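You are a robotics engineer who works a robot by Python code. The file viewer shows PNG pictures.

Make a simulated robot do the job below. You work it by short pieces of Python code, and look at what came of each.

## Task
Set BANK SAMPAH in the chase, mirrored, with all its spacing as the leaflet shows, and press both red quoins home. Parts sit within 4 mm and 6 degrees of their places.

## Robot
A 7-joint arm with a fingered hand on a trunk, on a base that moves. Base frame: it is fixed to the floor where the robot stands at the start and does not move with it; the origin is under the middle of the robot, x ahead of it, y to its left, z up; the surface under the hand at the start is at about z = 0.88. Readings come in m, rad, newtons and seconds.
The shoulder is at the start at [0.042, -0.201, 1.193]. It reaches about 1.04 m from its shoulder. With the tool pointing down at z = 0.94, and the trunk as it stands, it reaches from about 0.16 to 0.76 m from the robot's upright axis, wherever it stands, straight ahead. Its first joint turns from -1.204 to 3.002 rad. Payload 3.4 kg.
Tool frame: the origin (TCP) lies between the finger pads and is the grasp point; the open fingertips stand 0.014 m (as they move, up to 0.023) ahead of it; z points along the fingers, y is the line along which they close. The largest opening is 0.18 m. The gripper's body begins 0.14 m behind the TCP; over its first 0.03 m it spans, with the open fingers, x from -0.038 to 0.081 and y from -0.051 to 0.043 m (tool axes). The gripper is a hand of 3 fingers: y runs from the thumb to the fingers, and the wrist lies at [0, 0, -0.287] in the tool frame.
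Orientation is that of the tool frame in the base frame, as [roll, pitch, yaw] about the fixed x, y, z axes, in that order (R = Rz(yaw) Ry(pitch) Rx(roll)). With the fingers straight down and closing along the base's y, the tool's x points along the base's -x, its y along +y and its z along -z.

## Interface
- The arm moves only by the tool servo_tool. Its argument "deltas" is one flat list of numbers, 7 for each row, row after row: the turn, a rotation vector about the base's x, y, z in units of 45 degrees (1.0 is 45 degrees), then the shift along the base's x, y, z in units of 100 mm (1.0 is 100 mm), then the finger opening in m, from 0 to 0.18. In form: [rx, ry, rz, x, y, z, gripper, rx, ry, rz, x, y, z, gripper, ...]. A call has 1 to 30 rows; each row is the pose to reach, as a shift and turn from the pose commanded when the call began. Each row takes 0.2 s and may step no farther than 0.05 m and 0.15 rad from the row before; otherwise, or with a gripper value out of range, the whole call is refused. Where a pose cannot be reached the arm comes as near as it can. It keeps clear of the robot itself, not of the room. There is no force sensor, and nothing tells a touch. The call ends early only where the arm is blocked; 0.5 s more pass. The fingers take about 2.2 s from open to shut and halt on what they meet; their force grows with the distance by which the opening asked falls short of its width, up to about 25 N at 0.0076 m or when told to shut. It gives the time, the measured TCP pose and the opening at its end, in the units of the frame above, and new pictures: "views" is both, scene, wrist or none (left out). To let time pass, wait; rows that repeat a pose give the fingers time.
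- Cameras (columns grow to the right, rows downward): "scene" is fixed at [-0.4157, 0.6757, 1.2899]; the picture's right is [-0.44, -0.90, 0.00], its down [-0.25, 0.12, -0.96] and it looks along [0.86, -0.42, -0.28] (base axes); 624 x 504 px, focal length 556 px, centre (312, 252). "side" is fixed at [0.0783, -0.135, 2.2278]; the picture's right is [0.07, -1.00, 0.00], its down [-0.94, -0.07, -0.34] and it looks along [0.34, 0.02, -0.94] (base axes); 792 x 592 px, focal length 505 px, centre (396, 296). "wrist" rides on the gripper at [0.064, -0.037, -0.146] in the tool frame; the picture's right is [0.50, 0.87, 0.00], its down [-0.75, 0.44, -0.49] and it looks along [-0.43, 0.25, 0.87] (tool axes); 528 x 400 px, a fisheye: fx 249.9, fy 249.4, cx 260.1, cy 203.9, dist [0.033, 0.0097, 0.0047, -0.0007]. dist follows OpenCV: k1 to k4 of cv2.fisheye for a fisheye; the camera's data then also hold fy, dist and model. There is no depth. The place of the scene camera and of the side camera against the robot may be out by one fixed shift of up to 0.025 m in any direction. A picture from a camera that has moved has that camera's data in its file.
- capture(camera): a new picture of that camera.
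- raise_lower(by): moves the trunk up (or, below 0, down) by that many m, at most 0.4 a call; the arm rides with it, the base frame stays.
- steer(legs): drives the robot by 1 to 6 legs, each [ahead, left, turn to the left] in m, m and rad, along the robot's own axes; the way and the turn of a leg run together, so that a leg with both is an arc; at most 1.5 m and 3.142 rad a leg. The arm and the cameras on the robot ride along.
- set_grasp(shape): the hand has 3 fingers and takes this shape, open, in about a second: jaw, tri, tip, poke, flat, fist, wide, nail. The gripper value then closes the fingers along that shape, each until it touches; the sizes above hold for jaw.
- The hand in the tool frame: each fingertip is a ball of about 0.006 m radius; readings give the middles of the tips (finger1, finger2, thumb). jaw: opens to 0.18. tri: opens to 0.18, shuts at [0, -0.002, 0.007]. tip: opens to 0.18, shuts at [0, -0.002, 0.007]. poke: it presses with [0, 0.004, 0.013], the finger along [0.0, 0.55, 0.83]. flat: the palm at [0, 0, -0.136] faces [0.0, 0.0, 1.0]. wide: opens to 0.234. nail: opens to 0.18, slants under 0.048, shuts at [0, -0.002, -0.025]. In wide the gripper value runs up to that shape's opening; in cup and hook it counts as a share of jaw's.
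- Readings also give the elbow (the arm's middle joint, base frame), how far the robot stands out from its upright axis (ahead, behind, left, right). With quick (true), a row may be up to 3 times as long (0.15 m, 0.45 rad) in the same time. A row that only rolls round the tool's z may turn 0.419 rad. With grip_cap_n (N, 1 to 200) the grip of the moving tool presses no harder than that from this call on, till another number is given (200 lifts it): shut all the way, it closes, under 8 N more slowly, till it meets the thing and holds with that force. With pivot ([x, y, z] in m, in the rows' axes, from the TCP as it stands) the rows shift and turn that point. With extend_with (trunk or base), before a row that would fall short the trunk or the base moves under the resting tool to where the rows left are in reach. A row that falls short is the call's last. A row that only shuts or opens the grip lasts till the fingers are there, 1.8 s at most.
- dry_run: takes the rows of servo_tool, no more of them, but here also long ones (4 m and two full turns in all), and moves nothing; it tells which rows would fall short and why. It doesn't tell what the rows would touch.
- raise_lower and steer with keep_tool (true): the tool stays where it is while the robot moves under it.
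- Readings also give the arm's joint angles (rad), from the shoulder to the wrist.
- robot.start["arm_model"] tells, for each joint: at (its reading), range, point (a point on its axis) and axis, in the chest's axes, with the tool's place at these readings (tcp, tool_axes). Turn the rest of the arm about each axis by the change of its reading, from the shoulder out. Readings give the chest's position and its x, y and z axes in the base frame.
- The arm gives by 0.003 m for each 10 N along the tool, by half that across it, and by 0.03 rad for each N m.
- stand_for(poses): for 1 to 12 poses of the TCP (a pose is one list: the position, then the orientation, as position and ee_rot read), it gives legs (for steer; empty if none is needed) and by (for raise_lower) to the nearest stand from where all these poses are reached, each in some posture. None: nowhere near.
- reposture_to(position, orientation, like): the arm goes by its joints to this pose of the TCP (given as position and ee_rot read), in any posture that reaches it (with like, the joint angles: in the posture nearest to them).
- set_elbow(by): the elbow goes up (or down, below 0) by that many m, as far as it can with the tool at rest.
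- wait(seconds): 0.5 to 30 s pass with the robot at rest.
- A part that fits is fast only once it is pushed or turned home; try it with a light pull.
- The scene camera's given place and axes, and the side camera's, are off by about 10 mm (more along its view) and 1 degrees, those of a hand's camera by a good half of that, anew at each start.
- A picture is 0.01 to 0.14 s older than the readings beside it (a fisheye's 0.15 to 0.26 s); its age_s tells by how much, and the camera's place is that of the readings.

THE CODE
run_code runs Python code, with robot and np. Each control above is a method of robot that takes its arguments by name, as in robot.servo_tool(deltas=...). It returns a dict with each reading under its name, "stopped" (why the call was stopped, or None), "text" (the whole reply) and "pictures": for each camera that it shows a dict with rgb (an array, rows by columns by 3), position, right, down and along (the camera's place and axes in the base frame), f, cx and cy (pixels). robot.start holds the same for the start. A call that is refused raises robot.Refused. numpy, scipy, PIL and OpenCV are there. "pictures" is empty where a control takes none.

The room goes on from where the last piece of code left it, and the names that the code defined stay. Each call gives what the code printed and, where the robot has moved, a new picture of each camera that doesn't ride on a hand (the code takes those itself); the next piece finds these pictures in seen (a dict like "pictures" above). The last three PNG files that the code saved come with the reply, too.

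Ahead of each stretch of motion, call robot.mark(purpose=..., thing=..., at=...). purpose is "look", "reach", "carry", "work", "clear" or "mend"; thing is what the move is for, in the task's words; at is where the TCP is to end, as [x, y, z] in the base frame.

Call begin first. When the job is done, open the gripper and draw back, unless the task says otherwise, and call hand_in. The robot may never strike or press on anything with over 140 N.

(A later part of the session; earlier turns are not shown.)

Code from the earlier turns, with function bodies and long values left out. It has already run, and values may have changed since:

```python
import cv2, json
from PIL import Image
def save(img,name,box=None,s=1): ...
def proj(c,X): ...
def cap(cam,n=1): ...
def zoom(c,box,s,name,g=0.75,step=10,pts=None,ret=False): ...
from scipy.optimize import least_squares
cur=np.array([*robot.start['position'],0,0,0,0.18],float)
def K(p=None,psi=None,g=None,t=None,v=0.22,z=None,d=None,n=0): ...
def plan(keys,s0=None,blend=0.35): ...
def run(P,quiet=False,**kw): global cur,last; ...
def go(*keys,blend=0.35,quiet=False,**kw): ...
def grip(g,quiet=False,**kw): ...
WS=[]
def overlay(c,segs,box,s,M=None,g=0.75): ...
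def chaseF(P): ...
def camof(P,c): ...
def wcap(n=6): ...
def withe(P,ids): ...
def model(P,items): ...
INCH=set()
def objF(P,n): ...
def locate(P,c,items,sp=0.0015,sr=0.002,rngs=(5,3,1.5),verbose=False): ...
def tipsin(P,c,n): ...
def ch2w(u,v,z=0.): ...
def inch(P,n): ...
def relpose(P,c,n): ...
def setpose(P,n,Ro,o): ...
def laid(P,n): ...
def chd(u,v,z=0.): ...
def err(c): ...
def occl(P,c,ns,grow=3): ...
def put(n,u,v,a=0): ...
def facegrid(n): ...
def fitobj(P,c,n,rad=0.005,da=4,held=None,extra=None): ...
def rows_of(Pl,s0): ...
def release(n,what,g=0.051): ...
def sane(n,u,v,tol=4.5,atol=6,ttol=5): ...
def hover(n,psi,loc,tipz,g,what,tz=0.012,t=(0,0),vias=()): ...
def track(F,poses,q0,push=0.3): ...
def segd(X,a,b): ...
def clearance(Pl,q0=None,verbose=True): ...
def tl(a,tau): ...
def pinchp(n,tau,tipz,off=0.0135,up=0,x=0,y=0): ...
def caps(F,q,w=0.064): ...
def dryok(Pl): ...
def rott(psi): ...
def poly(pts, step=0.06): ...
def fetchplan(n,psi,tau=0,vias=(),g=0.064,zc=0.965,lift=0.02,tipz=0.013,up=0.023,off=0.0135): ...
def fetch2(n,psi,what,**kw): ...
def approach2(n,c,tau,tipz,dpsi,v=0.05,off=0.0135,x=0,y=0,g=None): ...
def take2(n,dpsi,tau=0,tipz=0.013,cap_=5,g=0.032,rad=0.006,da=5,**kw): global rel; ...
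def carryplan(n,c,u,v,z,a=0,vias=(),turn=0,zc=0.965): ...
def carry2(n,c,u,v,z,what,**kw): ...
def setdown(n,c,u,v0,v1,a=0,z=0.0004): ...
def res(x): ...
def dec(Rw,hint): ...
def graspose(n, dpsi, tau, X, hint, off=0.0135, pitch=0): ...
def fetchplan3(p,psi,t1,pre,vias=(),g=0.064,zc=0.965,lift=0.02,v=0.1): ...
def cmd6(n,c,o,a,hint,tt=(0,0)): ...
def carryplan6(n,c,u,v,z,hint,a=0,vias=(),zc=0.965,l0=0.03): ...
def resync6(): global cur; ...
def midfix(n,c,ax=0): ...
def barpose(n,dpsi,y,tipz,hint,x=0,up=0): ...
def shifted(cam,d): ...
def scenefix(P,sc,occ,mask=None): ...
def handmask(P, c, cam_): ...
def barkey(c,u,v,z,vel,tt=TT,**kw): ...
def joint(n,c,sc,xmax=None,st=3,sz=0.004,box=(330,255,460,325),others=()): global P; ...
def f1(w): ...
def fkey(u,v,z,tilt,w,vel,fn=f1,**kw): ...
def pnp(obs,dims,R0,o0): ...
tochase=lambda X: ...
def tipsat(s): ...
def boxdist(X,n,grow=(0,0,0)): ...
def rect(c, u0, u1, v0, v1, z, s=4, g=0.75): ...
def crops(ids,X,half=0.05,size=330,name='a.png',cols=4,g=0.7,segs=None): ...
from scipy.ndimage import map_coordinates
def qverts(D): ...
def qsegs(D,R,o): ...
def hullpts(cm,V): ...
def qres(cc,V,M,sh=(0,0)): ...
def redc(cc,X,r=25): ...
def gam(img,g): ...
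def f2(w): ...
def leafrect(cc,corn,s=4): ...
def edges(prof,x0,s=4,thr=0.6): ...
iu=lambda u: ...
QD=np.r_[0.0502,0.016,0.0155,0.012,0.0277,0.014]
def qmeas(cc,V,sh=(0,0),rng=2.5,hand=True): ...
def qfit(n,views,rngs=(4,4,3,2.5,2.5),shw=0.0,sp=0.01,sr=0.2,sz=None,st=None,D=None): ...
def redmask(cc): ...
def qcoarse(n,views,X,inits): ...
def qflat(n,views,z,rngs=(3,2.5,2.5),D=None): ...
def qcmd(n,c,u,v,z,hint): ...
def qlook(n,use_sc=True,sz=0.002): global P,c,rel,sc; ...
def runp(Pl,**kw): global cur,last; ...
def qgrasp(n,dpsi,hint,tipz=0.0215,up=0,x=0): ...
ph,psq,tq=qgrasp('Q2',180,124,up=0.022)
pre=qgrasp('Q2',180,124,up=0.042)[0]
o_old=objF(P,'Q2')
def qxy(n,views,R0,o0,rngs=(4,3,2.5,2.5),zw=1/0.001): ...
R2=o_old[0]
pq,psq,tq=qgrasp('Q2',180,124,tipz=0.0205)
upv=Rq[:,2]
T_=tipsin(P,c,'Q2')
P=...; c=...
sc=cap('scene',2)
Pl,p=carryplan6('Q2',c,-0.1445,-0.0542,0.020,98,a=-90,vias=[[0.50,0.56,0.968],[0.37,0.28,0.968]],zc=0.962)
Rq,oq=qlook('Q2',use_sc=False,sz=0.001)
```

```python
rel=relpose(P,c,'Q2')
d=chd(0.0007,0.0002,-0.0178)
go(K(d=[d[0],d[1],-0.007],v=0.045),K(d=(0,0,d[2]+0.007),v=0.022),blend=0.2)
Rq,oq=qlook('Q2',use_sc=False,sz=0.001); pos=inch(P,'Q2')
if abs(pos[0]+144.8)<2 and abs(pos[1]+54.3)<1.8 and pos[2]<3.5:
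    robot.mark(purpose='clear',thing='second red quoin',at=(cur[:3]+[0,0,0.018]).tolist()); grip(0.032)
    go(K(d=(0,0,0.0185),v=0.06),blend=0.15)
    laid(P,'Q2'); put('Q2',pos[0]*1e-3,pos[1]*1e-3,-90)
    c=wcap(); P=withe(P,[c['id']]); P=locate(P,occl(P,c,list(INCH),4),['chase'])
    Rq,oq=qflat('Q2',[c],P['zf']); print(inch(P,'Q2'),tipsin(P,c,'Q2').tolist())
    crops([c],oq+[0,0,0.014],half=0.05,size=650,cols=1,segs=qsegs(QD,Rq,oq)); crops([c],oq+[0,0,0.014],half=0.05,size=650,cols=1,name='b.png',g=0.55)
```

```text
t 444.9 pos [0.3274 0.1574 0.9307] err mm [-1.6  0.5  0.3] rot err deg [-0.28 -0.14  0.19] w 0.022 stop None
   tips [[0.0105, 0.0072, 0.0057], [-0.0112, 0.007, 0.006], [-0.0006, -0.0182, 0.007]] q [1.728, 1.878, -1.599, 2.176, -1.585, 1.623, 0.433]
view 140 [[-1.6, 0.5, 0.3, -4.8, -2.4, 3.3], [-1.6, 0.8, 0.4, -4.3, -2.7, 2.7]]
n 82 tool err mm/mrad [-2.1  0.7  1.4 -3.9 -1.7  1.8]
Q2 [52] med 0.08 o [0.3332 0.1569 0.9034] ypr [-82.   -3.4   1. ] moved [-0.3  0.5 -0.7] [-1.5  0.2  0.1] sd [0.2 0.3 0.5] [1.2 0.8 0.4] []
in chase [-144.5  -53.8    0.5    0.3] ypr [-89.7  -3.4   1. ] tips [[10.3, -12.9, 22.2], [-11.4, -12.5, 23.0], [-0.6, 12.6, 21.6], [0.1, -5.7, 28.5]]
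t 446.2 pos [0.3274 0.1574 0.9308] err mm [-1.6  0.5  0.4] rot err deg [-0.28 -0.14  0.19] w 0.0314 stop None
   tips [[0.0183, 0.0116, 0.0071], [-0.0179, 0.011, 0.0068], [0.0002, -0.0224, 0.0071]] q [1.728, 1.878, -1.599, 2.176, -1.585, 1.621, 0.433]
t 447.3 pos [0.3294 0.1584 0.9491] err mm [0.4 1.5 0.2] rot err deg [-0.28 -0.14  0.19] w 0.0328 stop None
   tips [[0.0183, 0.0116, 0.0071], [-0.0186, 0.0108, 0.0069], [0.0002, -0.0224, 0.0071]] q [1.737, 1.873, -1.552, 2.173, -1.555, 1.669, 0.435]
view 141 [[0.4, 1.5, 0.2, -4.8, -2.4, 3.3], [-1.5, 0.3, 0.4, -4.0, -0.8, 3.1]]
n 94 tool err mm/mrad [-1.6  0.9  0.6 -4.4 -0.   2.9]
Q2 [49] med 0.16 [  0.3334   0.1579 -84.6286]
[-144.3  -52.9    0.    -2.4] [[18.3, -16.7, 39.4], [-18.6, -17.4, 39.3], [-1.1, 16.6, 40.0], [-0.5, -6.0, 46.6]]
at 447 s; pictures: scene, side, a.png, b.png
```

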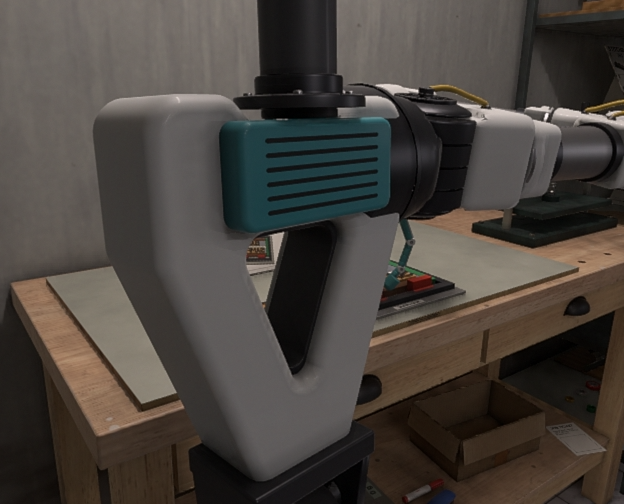

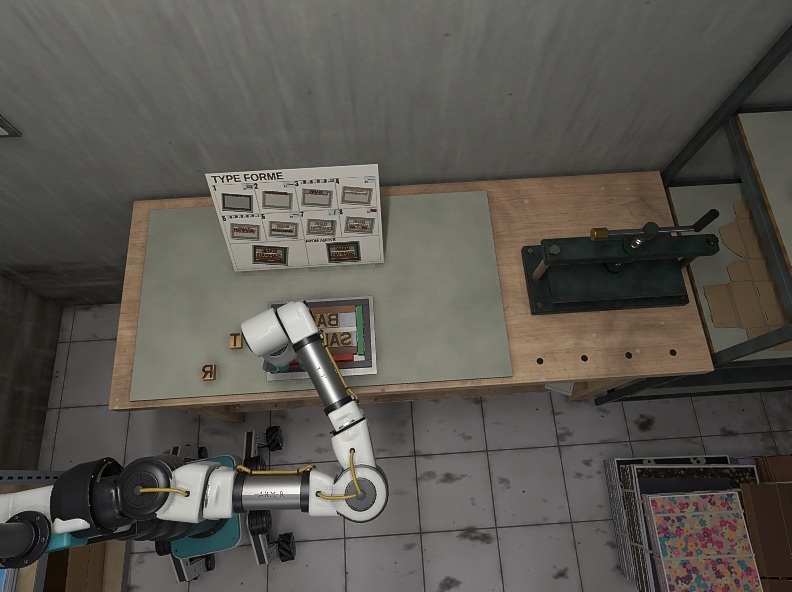

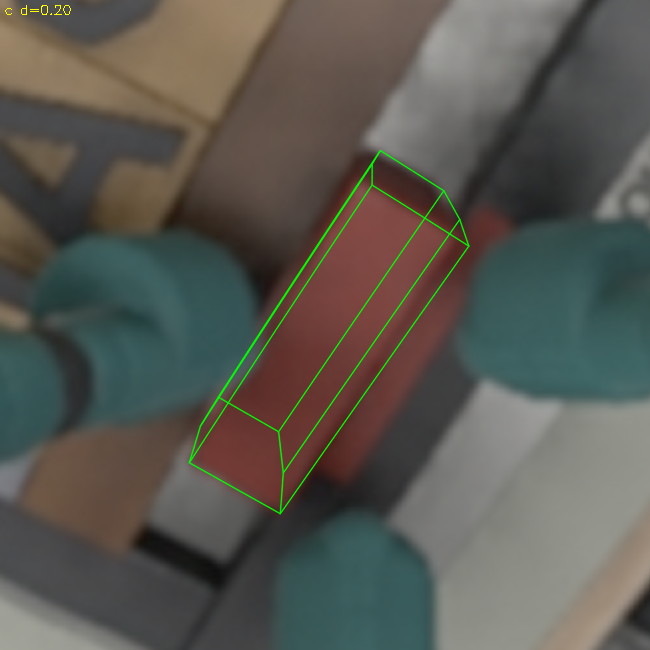

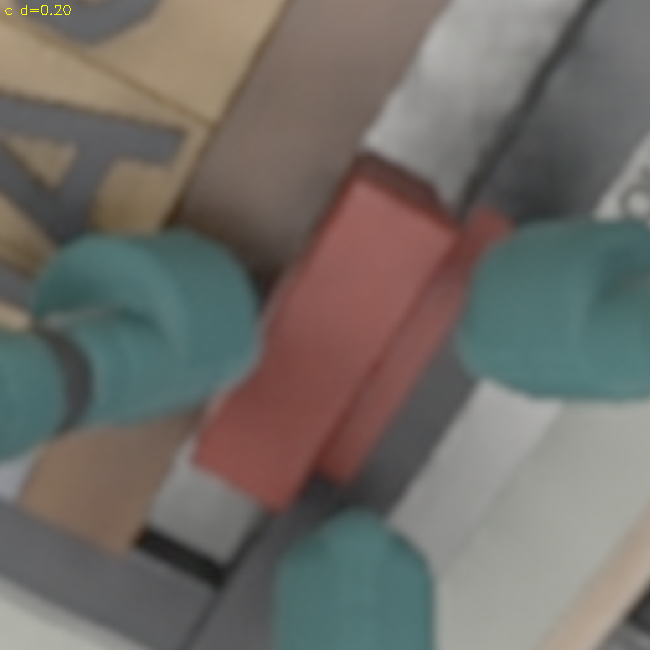

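```python
Image.fromarray(np.vstack([rect(c,-120,-172,5,-215,27.7,6,0.6),rect(c,-120,-172,5,-215,15,6,0.6),rect(c,-120,-172,5,-215,10.3,6,0.6),rect(WS[132],-120,-172,5,-215,27.7,6,0.6)])).save('a.png')
```

```text
at 447 s; pictures: a.png
```

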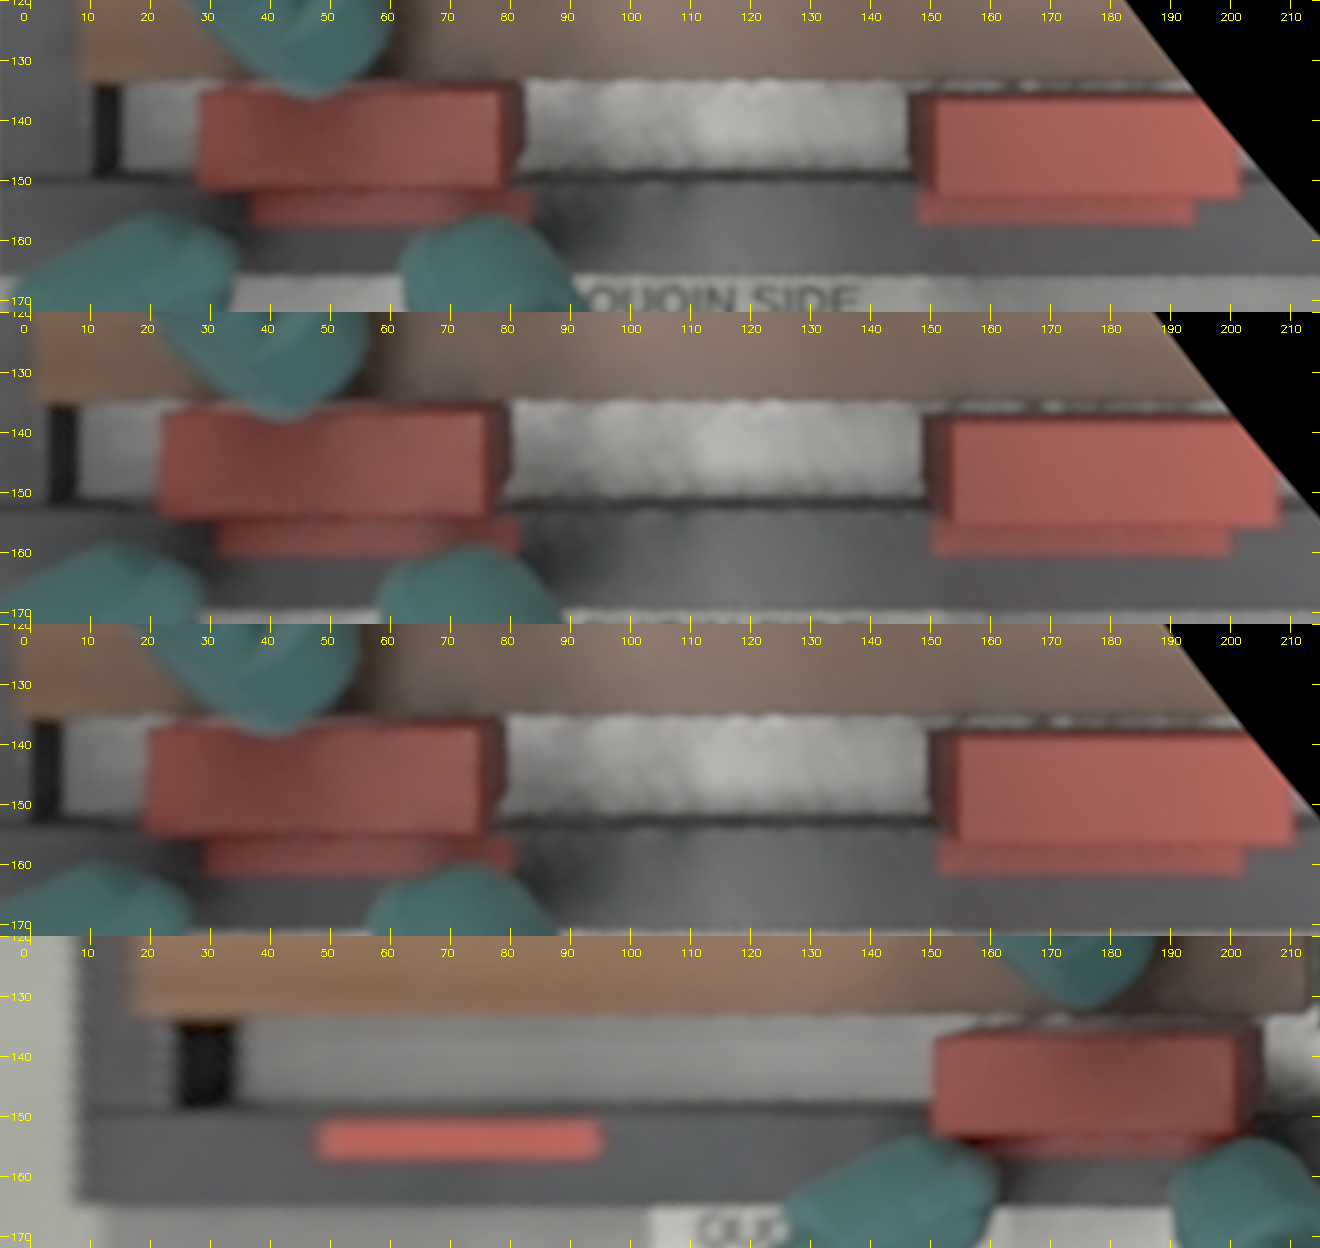

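```python
put('Q2',-0.1432,-0.0535,-90); Rq,oq=objF(P,'Q2')
pc_=oq+Rq@[0,-0.0003,0.0277+0.006+0.0074]-np.array([-0.0016,0.0007,0.0012])
robot.mark(purpose='work',thing='second red quoin (press home)',at=(pc_-[0,0,0.002]).tolist())
Pl=plan([K(pc_+[0,0,0.004],t=(0,0),g=0.002,v=0.03),K(d=(0,0,0),n=1),K(pc_-[0,0,0.012],v=0.02),K(d=(0,0,0),n=1)],blend=0.15)
r=runp(Pl,grip_cap_n=25)
c=wcap(); P=withe(P,[c['id']]); P=locate(P,occl(P,c,list(INCH),4),['chase']); print(tipsin(P,c,'Q2').tolist())
Image.fromarray(np.vstack([rect(c,-110,-172,5,-215,27.7,6,0.6),rect(c,-110,-172,5,-215,15,6,0.6)])).save('a.png')
```

```text
t 449.2 pos [0.3381 0.1575 0.9424] err mm [ 2.3  0.9 11.6] rot err deg [-0.42 -0.73  0.07] w 0.0018 stop None
   tips [[0.0049, 0.0044, 0.0055], [-0.0036, 0.0032, 0.0061], [0.0003, -0.0054, 0.0072]] q [1.71, 1.843, -1.564, 2.133, -1.562, 1.646, 0.426]
view 142 [[2.3, 0.9, 11.6, -7.4, -12.7, 1.3], [-0.2, 1.0, 10.0, -7.2, -14.9, 1.6]]
n 96 tool err mm/mrad [ -1.    1.    8.3  -6.4 -10.2   0.3]
[[4.7, -4.1, 30.7], [-3.8, -2.8, 30.0], [0.2, 5.8, 29.0], [-0.2, 0.3, 36.2]]
at 449 s; pictures: scene, side, a.png
```

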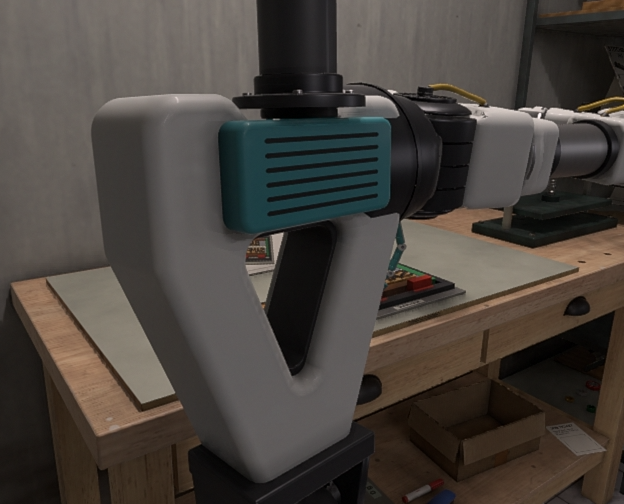

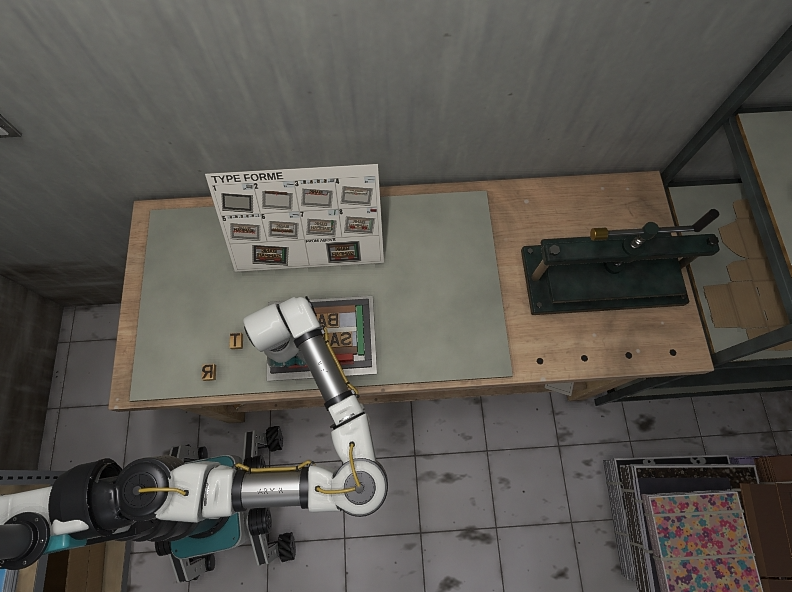

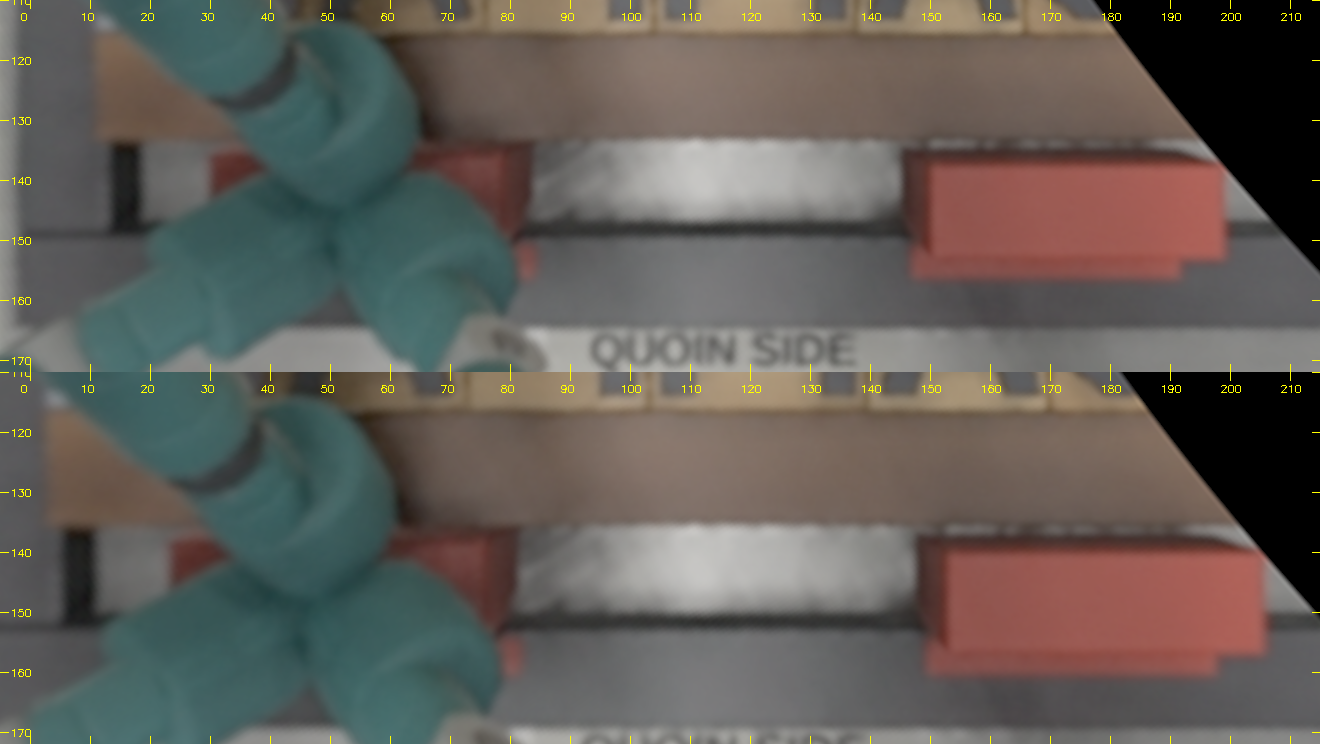

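```python
pq=oq+Rq@[0,-0.0044,0.0222+0.0074]-np.array([-0.0014,0.0007,0.0012])
robot.mark(purpose='work',thing='second red quoin (try it with a light pull)',at=(pq+[0,0,0.004]).tolist())
Pl=plan([K(d=(0,0,0.012),v=0.04),K(d=(0,0,0.005),v=0.04),K(np.r_[pq[:2],cur[2]+0.017],g=0.036),K(d=(0,0,0),n=1),K(pq,v=0.04)],blend=0.15)
run(Pl,grip_cap_n=5)
c=wcap(); P=withe(P,[c['id']]); P=locate(P,occl(P,c,list(INCH),4),['chase']); print(tipsin(P,c,'Q2').tolist()); c_a=c
grip(0.018,grip_cap_n=3); c_b=wcap(); P=withe(P,[c_b['id']]); P=locate(P,occl(P,c_b,list(INCH),4),['chase'])
go(K(d=(0,0,0.004),v=0.012),blend=0.1)
c=wcap(); P=withe(P,[c['id']]); P=locate(P,occl(P,c,list(INCH),4),['chase']); print(tipsin(P,c,'Q2').tolist())
Image.fromarray(np.vstack([rect(k,-115,-172,5,-215,27.7,6,0.6) for k in(c_a,c_b,c)])).save('a.png')
Image.fromarray(np.hstack([zoom(k,(200,120,330,240),5,None,ret=True) for k in (c_b,c)])).save('b.png') if False else None
ims=[cv2.resize(gam(k['rgb'][120:240,200:330],0.7),None,fx=5,fy=5,interpolation=cv2.INTER_CUBIC) for k in(c_b,c)]; Image.fromarray(np.hstack(ims)).save('b.png')
```

```text
t 451.9 pos [0.3321 0.1569 0.931 ] err mm [ 0.5  0.8 -0.3] rot err deg [-0.37 -0.26  0.18] w 0.0356 stop None
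   tips [[0.021, 0.0118, 0.0067], [-0.0215, 0.0119, 0.0078], [0.0003, -0.0236, 0.0068]] q [1.724, 1.859, -1.599, 2.15, -1.574, 1.637, 0.426]
view 143 [[0.5, 0.8, -0.3, -6.5, -4.5, 3.2], [-2.1, -0.7, 0.0, -6.6, -6.5, 3.6]]
n 98 tool err mm/mrad [-2.   0.4  2.6 -7.1 -2.2  2.5]
[[21.3, -16.8, 24.5], [-21.2, -16.9, 23.1], [0.6, 18.6, 24.3], [0.2, -5.0, 31.0]]
t 453.1 pos [0.3321 0.1569 0.931 ] err mm [ 0.5  0.8 -0.3] rot err deg [-0.37 -0.26  0.18] w 0.0207 stop None
   tips [[0.0132, 0.009, 0.0081], [-0.0133, 0.0091, 0.0071], [0.0003, -0.0167, 0.0068]] q [1.724, 1.859, -1.599, 2.15, -1.574, 1.635, 0.426]
view 144 [[0.5, 0.8, -0.3, -6.5, -4.5, 3.2], [-2.2, -0.8, 0.0, -6.3, -6.8, 3.6]]
n 103 tool err mm/mrad [-1.   0.4  1.6 -6.7 -2.4  2.2]
t 454.0 pos [0.3312 0.1581 0.9355] err mm [-0.4  2.   0.2] rot err deg [-0.37 -0.26  0.18] w 0.0214 stop None
   tips [[0.0125, 0.0096, 0.0059], [-0.0133, 0.0091, 0.0071], [0.0003, -0.0167, 0.0068]] q [1.726, 1.857, -1.59, 2.15, -1.567, 1.646, 0.428]
view 145 [[-0.4, 2.0, 0.2, -6.5, -4.5, 3.2], [-1.3, 0.6, 0.3, -7.5, -5.7, 3.9]]
n 100 tool err mm/mrad [-2.   0.6  0.7 -7.4 -2.1  2.5]
[[12.6, -14.6, 27.3], [-13.2, -14.1, 25.9], [0.4, 11.7, 26.4], [0.0, -5.0, 33.1]]
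at 454 s; pictures: scene, side, a.png, b.png
```

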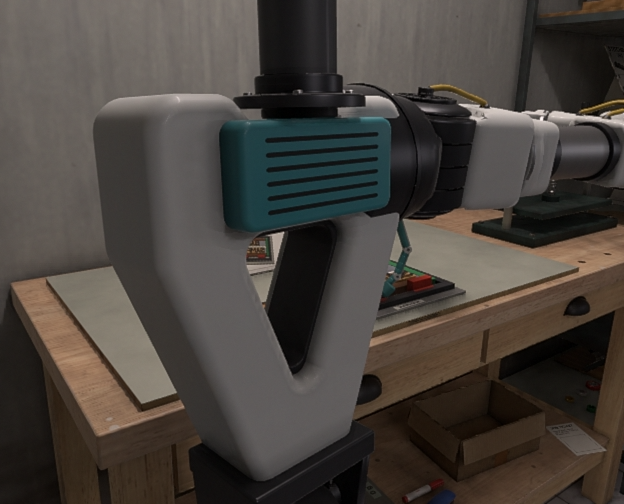

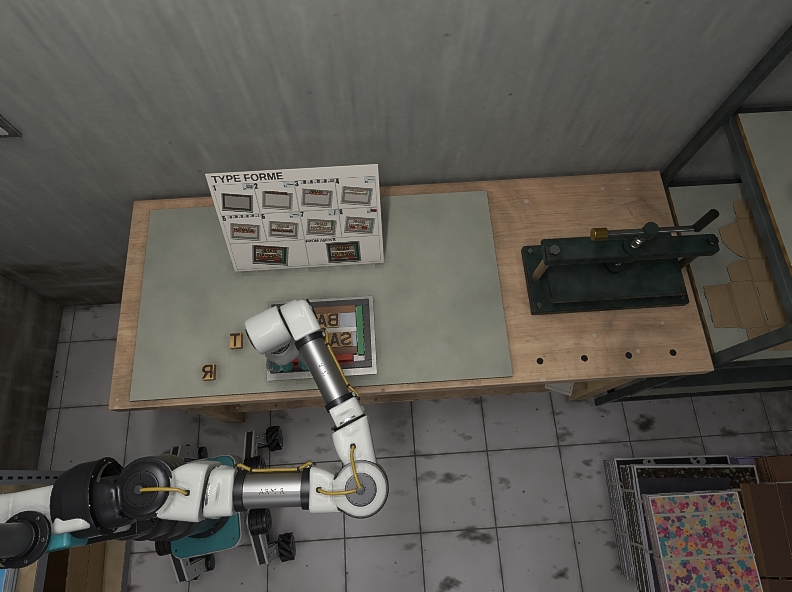

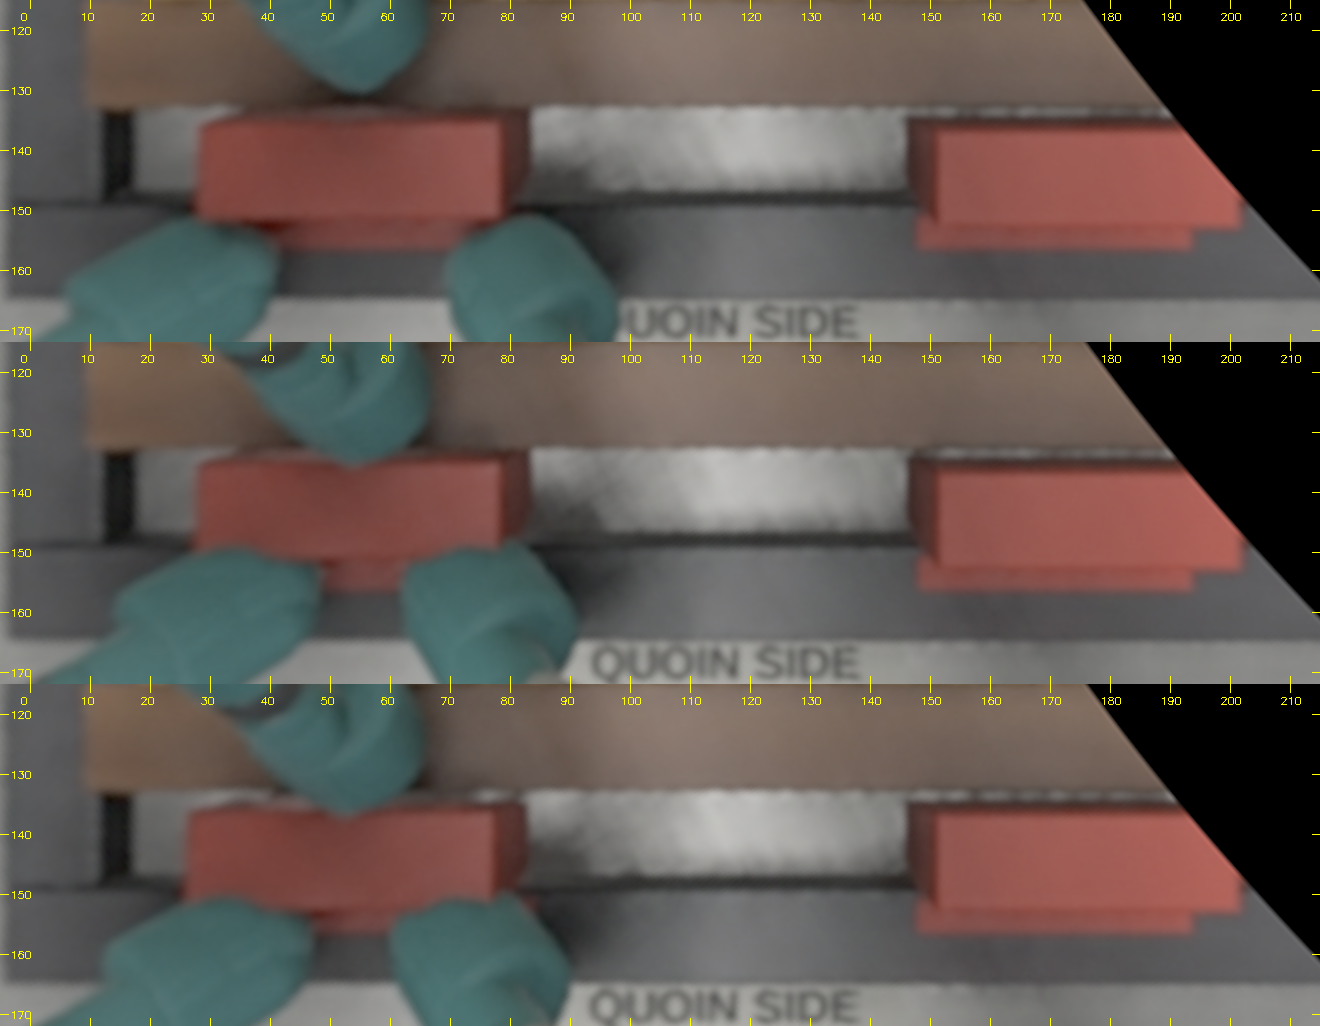

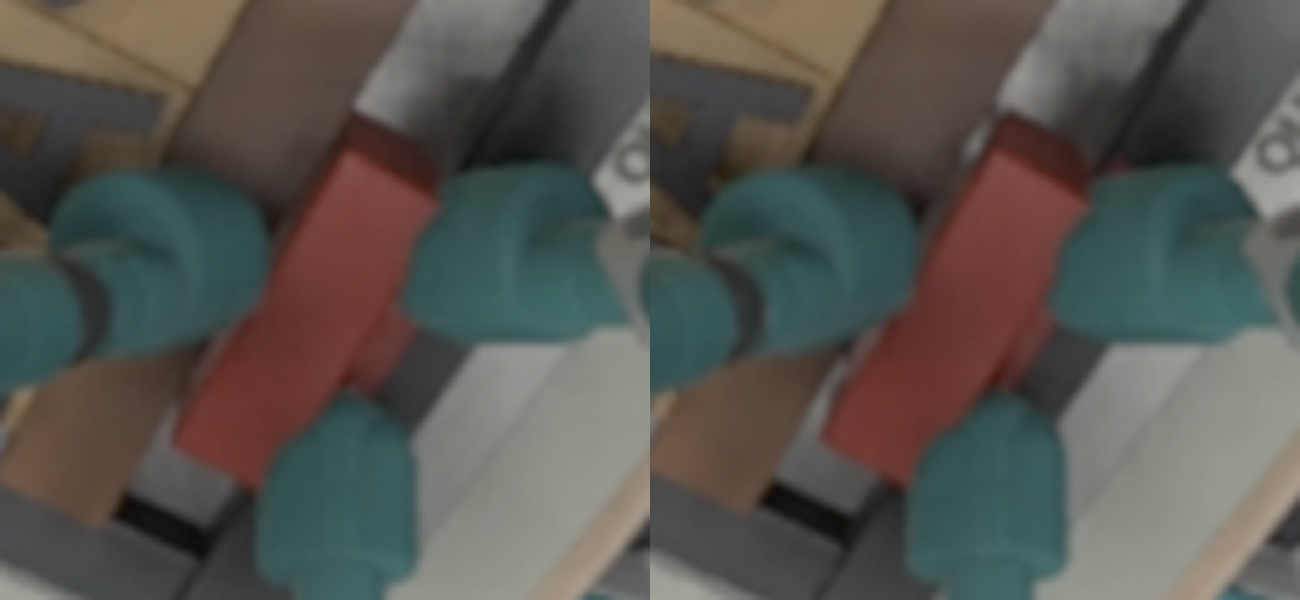

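```python
def prof(c,a,b,z,n=5,wd=(0,0)):
    Rc,oc=chaseF(P); a,b=np.array(a,float),np.array(b,float); L=np.linalg.norm(b-a); t=np.arange(0,L,0.1)/L; acc=0
    for k in np.linspace(-1,1,n):
        X=np.c_[(a+(b-a)*t[:,None]+k*np.array(wd))*1e-3,np.full(len(t),P['zf']+z*1e-3)]@Rc.T+oc; uv=proj(camof(P,c),X)
        acc=acc+np.stack([map_coordinates(c['rgb'][...,j].astype(float),[uv[:,1],uv[:,0]],order=3) for j in range(3)],1)/n
    return a+(b-a)*t[:,None],acc
def edge(c,a,b,z,wd,ax):
    X,pr=prof(c,a,b,z,5,wd); g_=gf(np.linalg.norm(np.gradient(pr,axis=0),axis=1),3); return X[np.argmax(g_),ax]
from scipy.ndimage import gaussian_filter1d as gf
def qtop(c,dz=0):
    z=27.7+dz
    l=edge(c,(-143,-24.5),(-143,-33),z,(2.5,0),1); r_=edge(c,(-143,-75),(-143,-81),z,(2.5,0),1)
    f_=[edge(c,(-134.2,v),(-140,v),z,(0,2),0) for v in(-33,-74)]
    print('Q2 top: left %.1f right %.1f centre %.1f far'%(l,r_,(l+r_)/2),np.round(f_,1),'| Q1 left %.1f far %.1f near %.1f'%(edge(c,(-145,-149),(-145,-155),27.7,(3,0),1),edge(c,(-135.3,-165),(-140,-165),27.7,(0,5),0),edge(c,(-149,-197),(-157,-197),27.7,(0,1),0)),
      '| mark R left %.1f'%edge(c,(-159.5,-146),(-159.5,-156),10.3,(0.7,0),1))
for k,dz in((WS[141],0),(c_a,0),(c_b,0),(c,4)): qtop(k,dz)
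for k in (WS[141],WS[107],WS[108],WS[135]): print('left mark',edge(k,(-159.5,-24),(-159.5,-34),10.3,(0.7,0),1),edge(k,(-159.5,-75),(-159.5,-85),10.3,(0.7,0),1),'right mark',edge(k,(-159.5,-146),(-159.5,-156),10.3,(0.7,0),1),edge(k,(-159.5,-196),(-159.5,-206),10.3,(0.7,0),1))
robot.mark(purpose='mend',thing='second red quoin',at=(cur[:3]+chd(-0.0017,-0.0016,-0.005)).tolist())
go(K(d=chd(-0.0016,-0.0014,-0.0026),v=0.012),blend=0.1,grip_cap_n=5)
c=wcap(); P=withe(P,[c['id']]); P=locate(P,occl(P,c,list(INCH),4),['chase']); print(tipsin(P,c,'chase').tolist()); qtop(c,1.3)
Image.fromarray(np.vstack([rect(c,-115,-172,5,-215,z_,6,0.6) for z_ in(29,10.3)])).save('a.png')
```

```text
Q2 top: left -27.8 right -78.0 centre -52.9 far [-134.8 -135.4] | Q1 left -151.1 far -136.7 near -152.8 | mark R left -151.3
Q2 top: left -27.8 right -78.2 centre -53.0 far [-134.2 -135.4] | Q1 left -151.3 far -136.8 near -152.8 | mark R left -151.5
Q2 top: left -27.6 right -78.1 centre -52.8 far [-134.2 -135.2] | Q1 left -151.5 far -136.8 near -152.8 | mark R left -151.8
Q2 top: left -28.2 right -77.9 centre -53.1 far [-134.2 -135.8] | Q1 left -151.2 far -136.8 near -152.8 | mark R left -151.4
left mark -29.5 -80.2 right mark -151.3 -202.1
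left mark -28.3 -79.3 right mark -149.8 -200.3
left mark -28.4 -79.4 right mark -149.6 -200.3
left mark -27.8 -79.3 right mark -149.8 -200.7
t 455.0 pos [0.3299 0.1551 0.9328] err mm [-0.3  0.6  0.1] rot err deg [-0.35 -0.37  0.19] w 0.0189 stop None
   tips [[0.0104, 0.0082, 0.007], [-0.0101, 0.0082, 0.0055], [0.0003, -0.0167, 0.0068]] q [1.723, 1.866, -1.592, 2.152, -1.571, 1.641, 0.421]
view 146 [[-0.3, 0.6, 0.1, -6.2, -6.5, 3.2], [-3.0, 1.4, 0.9, -5.3, -5.1, 3.2]]
n 101 tool err mm/mrad [-1.4  0.4  2.  -7.1 -2.3  2.6]
[[-157.5, -65.6, 927.7], [-157.5, -45.1, 929.1], [-132.6, -55.5, 927.9], [-149.3, -55.2, 934.7]]
Q2 top: left -29.1 right -79.2 centre -54.2 far [-135.9 -135. ] | Q1 left -151.5 far -136.8 near -152.8 | mark R left -151.7
at 455 s; pictures: scene, side, a.png
```

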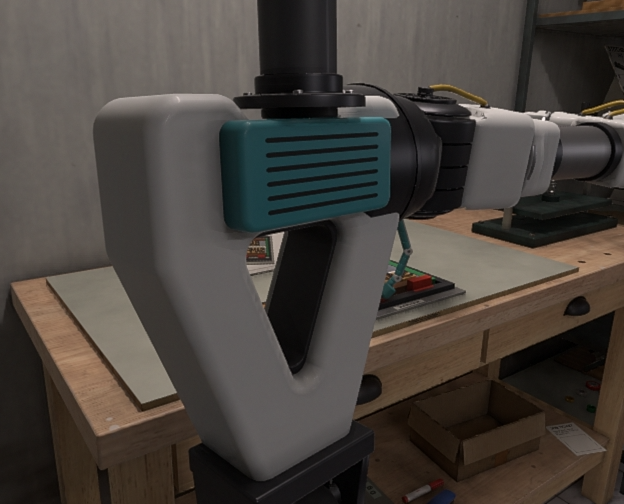

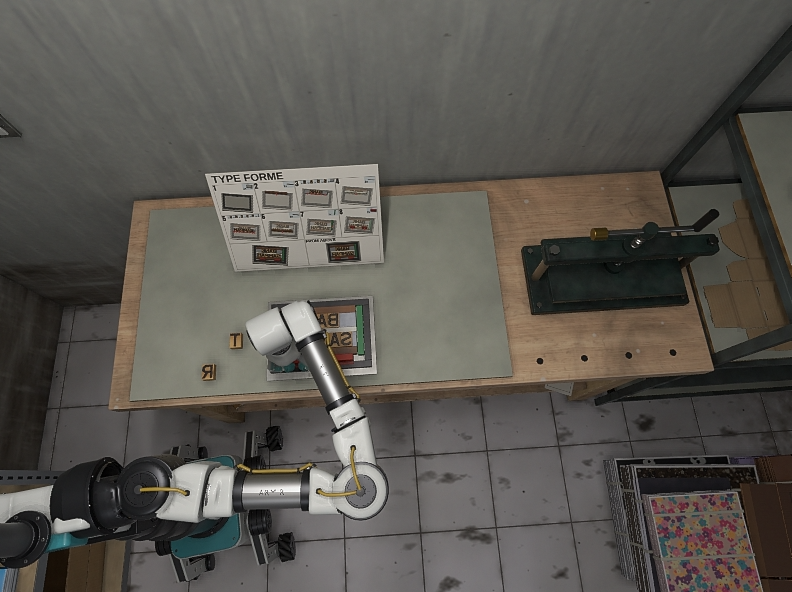

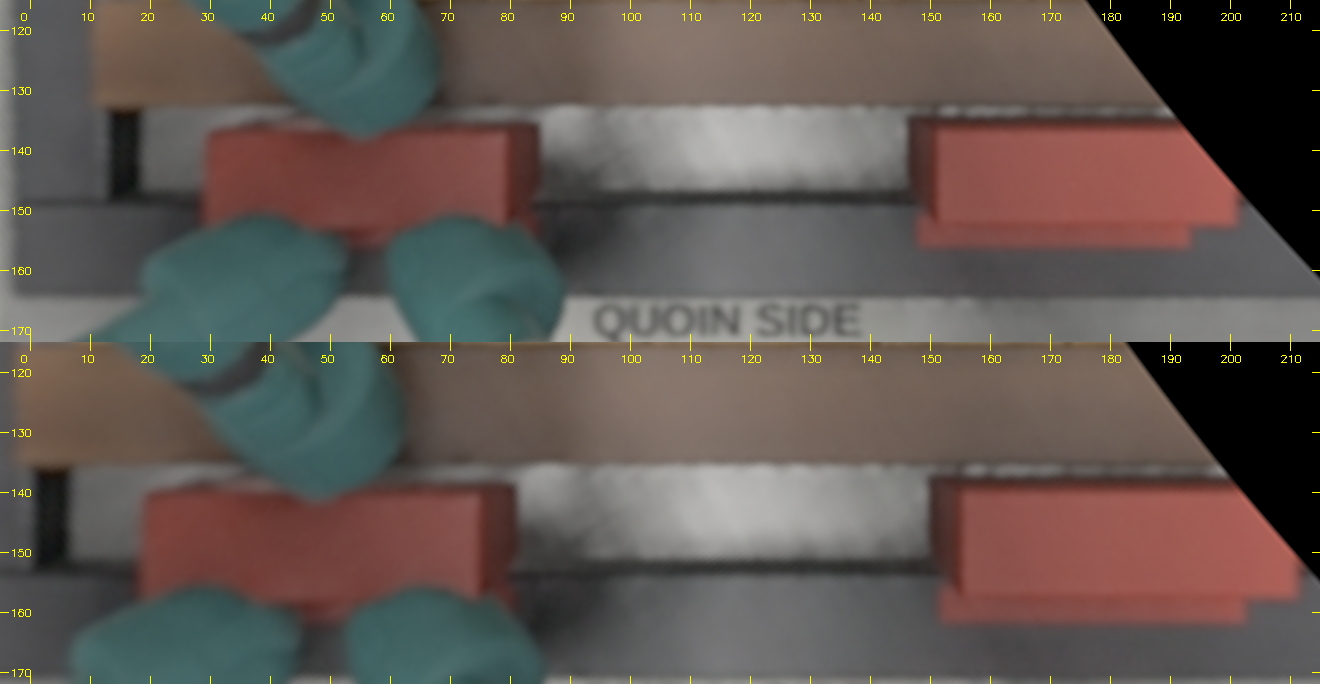

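```python
go(K(d=chd(-0.0001,-0.0005,-0.0036),v=0.012),blend=0.1)
c=wcap(); P=withe(P,[c['id']]); P=locate(P,occl(P,c,list(INCH),4),['chase']); print(tipsin(P,c,'chase').tolist()); qtop(c,0); c_a=c
grip(0.032)
go(K(d=(0,0,0.018),v=0.06),blend=0.15)
c=wcap(); P=withe(P,[c['id']]); P=locate(P,occl(P,c,list(INCH),4),['chase']); print(tipsin(P,c,'chase').tolist()); qtop(c,0)
Image.fromarray(np.vstack([rect(k,-115,-172,5,-215,27.7,6,0.6) for k in(c_a,c)])).save('a.png')
```

```text
t 455.9 pos [0.3299 0.1548 0.9308] err mm [-0.2  0.8  1.7] rot err deg [-0.35 -0.37  0.19] w 0.0198 stop None
   tips [[0.0104, 0.0082, 0.007], [-0.0101, 0.0082, 0.0055], [0.0003, -0.0167, 0.0068]] q [1.719, 1.868, -1.597, 2.15, -1.574, 1.634, 0.419]
view 147 [[-0.2, 0.8, 1.7, -6.2, -6.5, 3.2], [-1.1, 0.7, 3.6, -6.9, -5.3, 2.7]]
n 102 tool err mm/mrad [-1.3  0.3  3.3 -6.9 -2.7  2.2]
[[-157.4, -66.2, 925.5], [-157.4, -45.7, 926.8], [-132.5, -56.2, 925.6], [-149.2, -55.8, 932.4]]
Q2 top: left -29.9 right -80.1 centre -55.0 far [-136.  -134.6] | Q1 left -151.5 far -136.8 near -152.8 | mark R left -151.7
t 457.3 pos [0.3298 0.1547 0.9304] err mm [-0.3  0.7  1.3] rot err deg [-0.37 -0.26  0.18] w 0.0314 stop None
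   tips [[0.0187, 0.0109, 0.0068], [-0.0195, 0.0103, 0.0072], [0.0002, -0.0225, 0.007]] q [1.717, 1.868, -1.597, 2.15, -1.574, 1.632, 0.419]
t 458.5 pos [0.3297 0.1534 0.9479] err mm [-0.4 -0.6  0.8] rot err deg [-0.35 -0.37  0.19] w 0.0319 stop None
   tips [[0.0187, 0.0109, 0.0068], [-0.0195, 0.0103, 0.0072], [0.0002, -0.0225, 0.007]] q [1.728, 1.862, -1.552, 2.147, -1.548, 1.679, 0.421]
view 148 [[-0.4, -0.6, 0.8, -6.2, -6.5, 3.2], [-2.2, 0.1, 1.7, -5.5, -6.6, 2.3]]
n 97 tool err mm/mrad [-1.3  0.8  2.3 -5.7 -3.3  2.1]
[[-160.1, -74.0, 942.7], [-159.5, -35.8, 942.0], [-126.7, -55.5, 942.4], [-149.2, -55.3, 949.4]]
Q2 top: left -29.5 right -79.7 centre -54.6 far [-136.  -134.9] | Q1 left -151.1 far -136.8 near -152.9 | mark R left -151.2
at 458 s; pictures: scene, side, a.png
```

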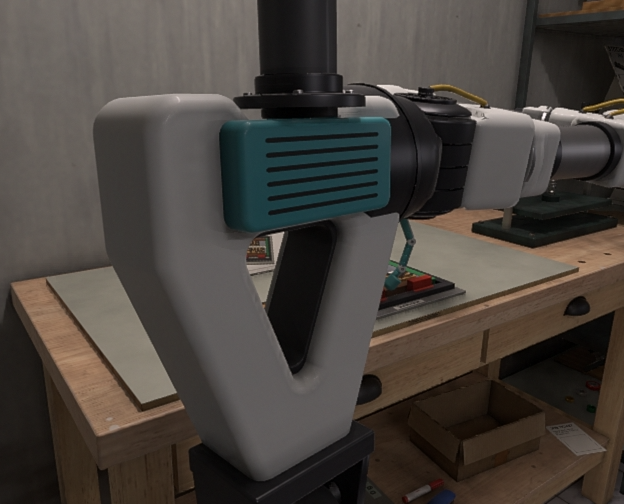

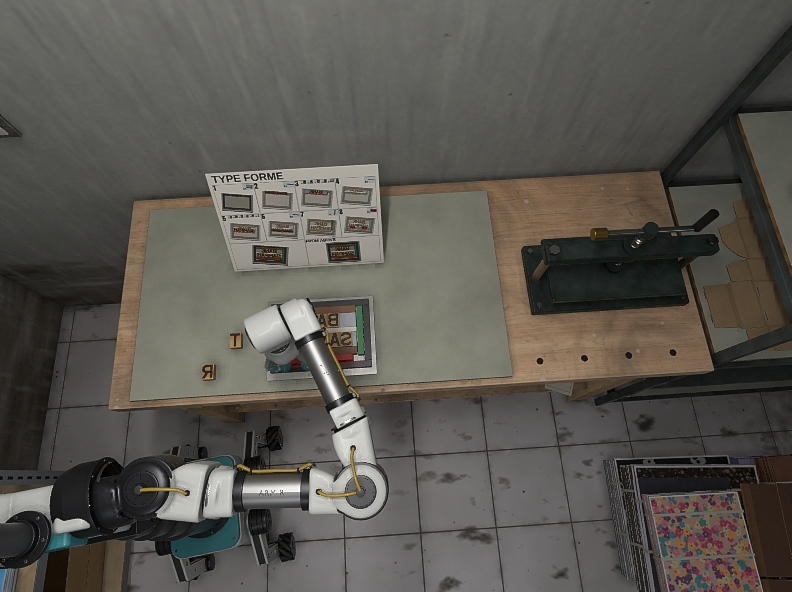

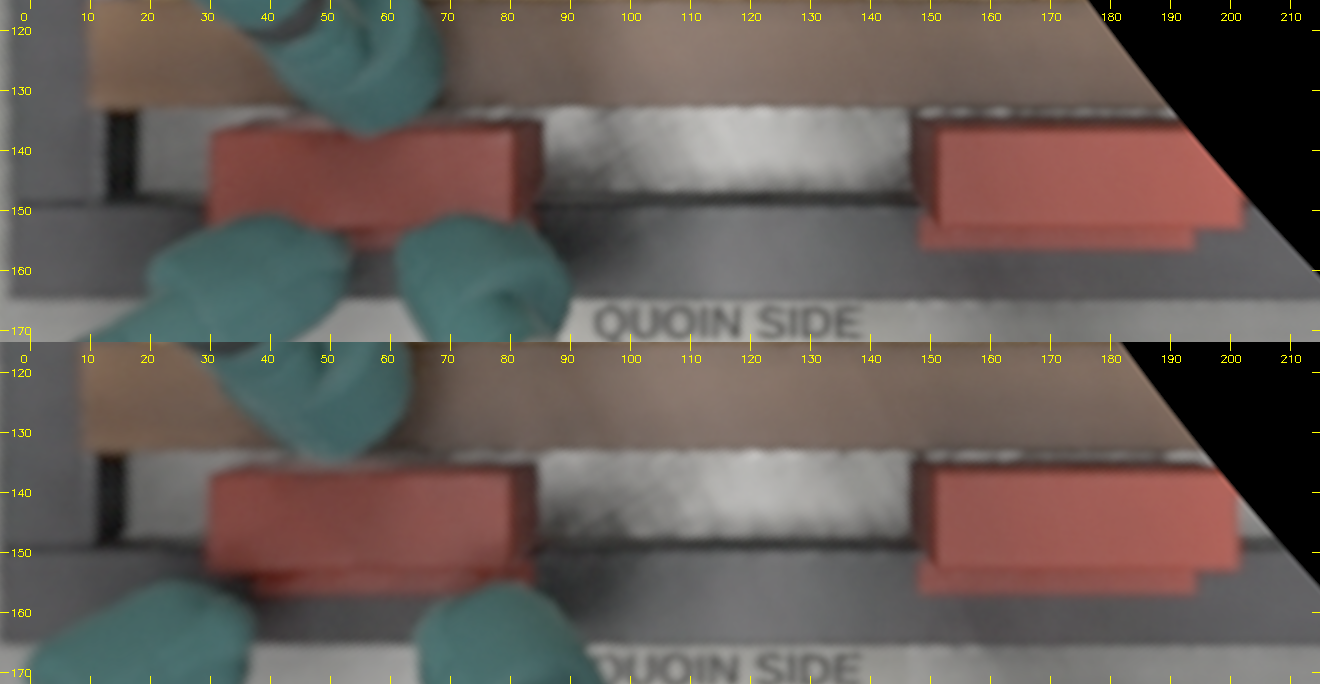

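```python
put('Q2',-0.1448,-0.0547,-90); Rq,oq=objF(P,'Q2')
pc_=oq+Rq@[0,-0.0003,0.0277+0.006+0.0074]-np.array([-0.0012,0.0007,0.0018])
robot.mark(purpose='work',thing='second red quoin (press home)',at=(pc_-[0,0,0.002]).tolist())
Pl=plan([K(pc_+[0,0,0.004],g=0.002,v=0.03),K(d=(0,0,0),n=1),K(pc_-[0,0,0.011],v=0.02),K(d=(0,0,0),n=1)],blend=0.15)
r=runp(Pl,grip_cap_n=25)
pq=oq+Rq@[0,-0.0044,0.0228+0.0074]-np.array([-0.0016,0.0005,0.0018])
robot.mark(purpose='work',thing='second red quoin (try it with a light pull)',at=(pq+[0,0,0.004]).tolist())
Pl=plan([K(d=(0,0,0.011),v=0.04),K(d=(0,0,0.0055),v=0.04),K(np.r_[pq[:2],cur[2]+0.0165],g=0.036),K(d=(0,0,0),n=1),K(pq,v=0.04)],blend=0.15)
run(Pl,grip_cap_n=5)
grip(0.018,grip_cap_n=3); c_b=wcap(); P=withe(P,[c_b['id']]); P=locate(P,occl(P,c_b,list(INCH),4),['chase']); print(tipsin(P,c_b,'Q2').tolist()); qtop(c_b)
go(K(d=(0,0,0.004),v=0.012),blend=0.1)
c=wcap(); P=withe(P,[c['id']]); P=locate(P,occl(P,c,list(INCH),4),['chase']); print(tipsin(P,c,'Q2').tolist()); qtop(c)
Image.fromarray(np.vstack([rect(k,-115,-172,5,-215,27.7,6,0.6) for k in(c_b,c)])).save('a.png')
ims=[cv2.resize(gam(k['rgb'][120:240,200:330],0.7),None,fx=5,fy=5,interpolation=cv2.INTER_CUBIC) for k in(c_b,c)]; Image.fromarray(np.hstack(ims)).save('b.png')
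```

```text
t 461.1 pos [0.3337 0.1555 0.9417] err mm [-0.3  0.3 10.5] rot err deg [-0.5  -0.62  0.13] w 0.0003 stop None
   tips [[0.0046, 0.0025, 0.0056], [-0.003, 0.0026, 0.006], [-0.0001, -0.0036, 0.0052]] q [1.707, 1.852, -1.562, 2.135, -1.56, 1.649, 0.419]
t 463.3 pos [0.3299 0.1543 0.9319] err mm [-0.4 -0.6  0.6] rot err deg [-0.37 -0.26  0.18] w 0.0354 stop None
   tips [[0.0214, 0.0127, 0.0076], [-0.0212, 0.012, 0.0065], [0.0004, -0.0244, 0.0066]] q [1.698, 1.868, -1.566, 2.154, -1.564, 1.637, 0.421]
t 464.6 pos [0.3301 0.1542 0.9318] err mm [-0.2 -0.7  0.5] rot err deg [-0.35 -0.37  0.19] w 0.0212 stop None
   tips [[0.0123, 0.0093, 0.0069], [-0.0131, 0.0086, 0.0062], [0.0, -0.0172, 0.0076]] q [1.698, 1.868, -1.566, 2.154, -1.564, 1.637, 0.419]
view 149 [[-0.2, -0.7, 0.5, -6.2, -6.5, 3.2], [-2.0, 0.4, 3.1, -5.2, -5.0, 3.0]]
n 102 tool err mm/mrad [-1.3 -0.3  1.9 -6.6 -2.1  2. ]
[[13.2, -13.5, 23.5], [-12.2, -12.8, 24.0], [0.9, 13.0, 22.7], [0.8, -4.2, 30.3]]
Q2 top: left -30.5 right -80.9 centre -55.7 far [-136.  -134.2] | Q1 left -151.6 far -136.8 near -152.9 | mark R left -151.7
t 465.7 pos [0.3298 0.1541 0.9364] err mm [-0.5 -0.8  1.1] rot err deg [-0.27 -0.13  0.24] w 0.0209 stop None
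   tips [[0.0126, 0.0071, 0.0058], [-0.0131, 0.0086, 0.0062], [0.0, -0.0172, 0.0076]] q [1.7, 1.868, -1.555, 2.15, -1.557, 1.648, 0.417]
view 150 [[-0.5, -0.8, 1.1, -4.7, -2.2, 4.2], [-2.3, -1.9, 0.9, -7.0, -3.5, 5.4]]
n 106 tool err mm/mrad [-1.1 -0.9  1.5 -6.7  0.   2.5]
[[14.1, -11.3, 28.2], [-11.6, -12.7, 27.6], [1.5, 13.0, 26.3], [1.5, -4.1, 33.9]]
Q2 top: left -30.5 right -80.9 centre -55.7 far [-136.  -134.2] | Q1 left -151.5 far -136.7 near -152.8 | mark R left -151.7
at 466 s; pictures: scene, side, a.png, b.png
```

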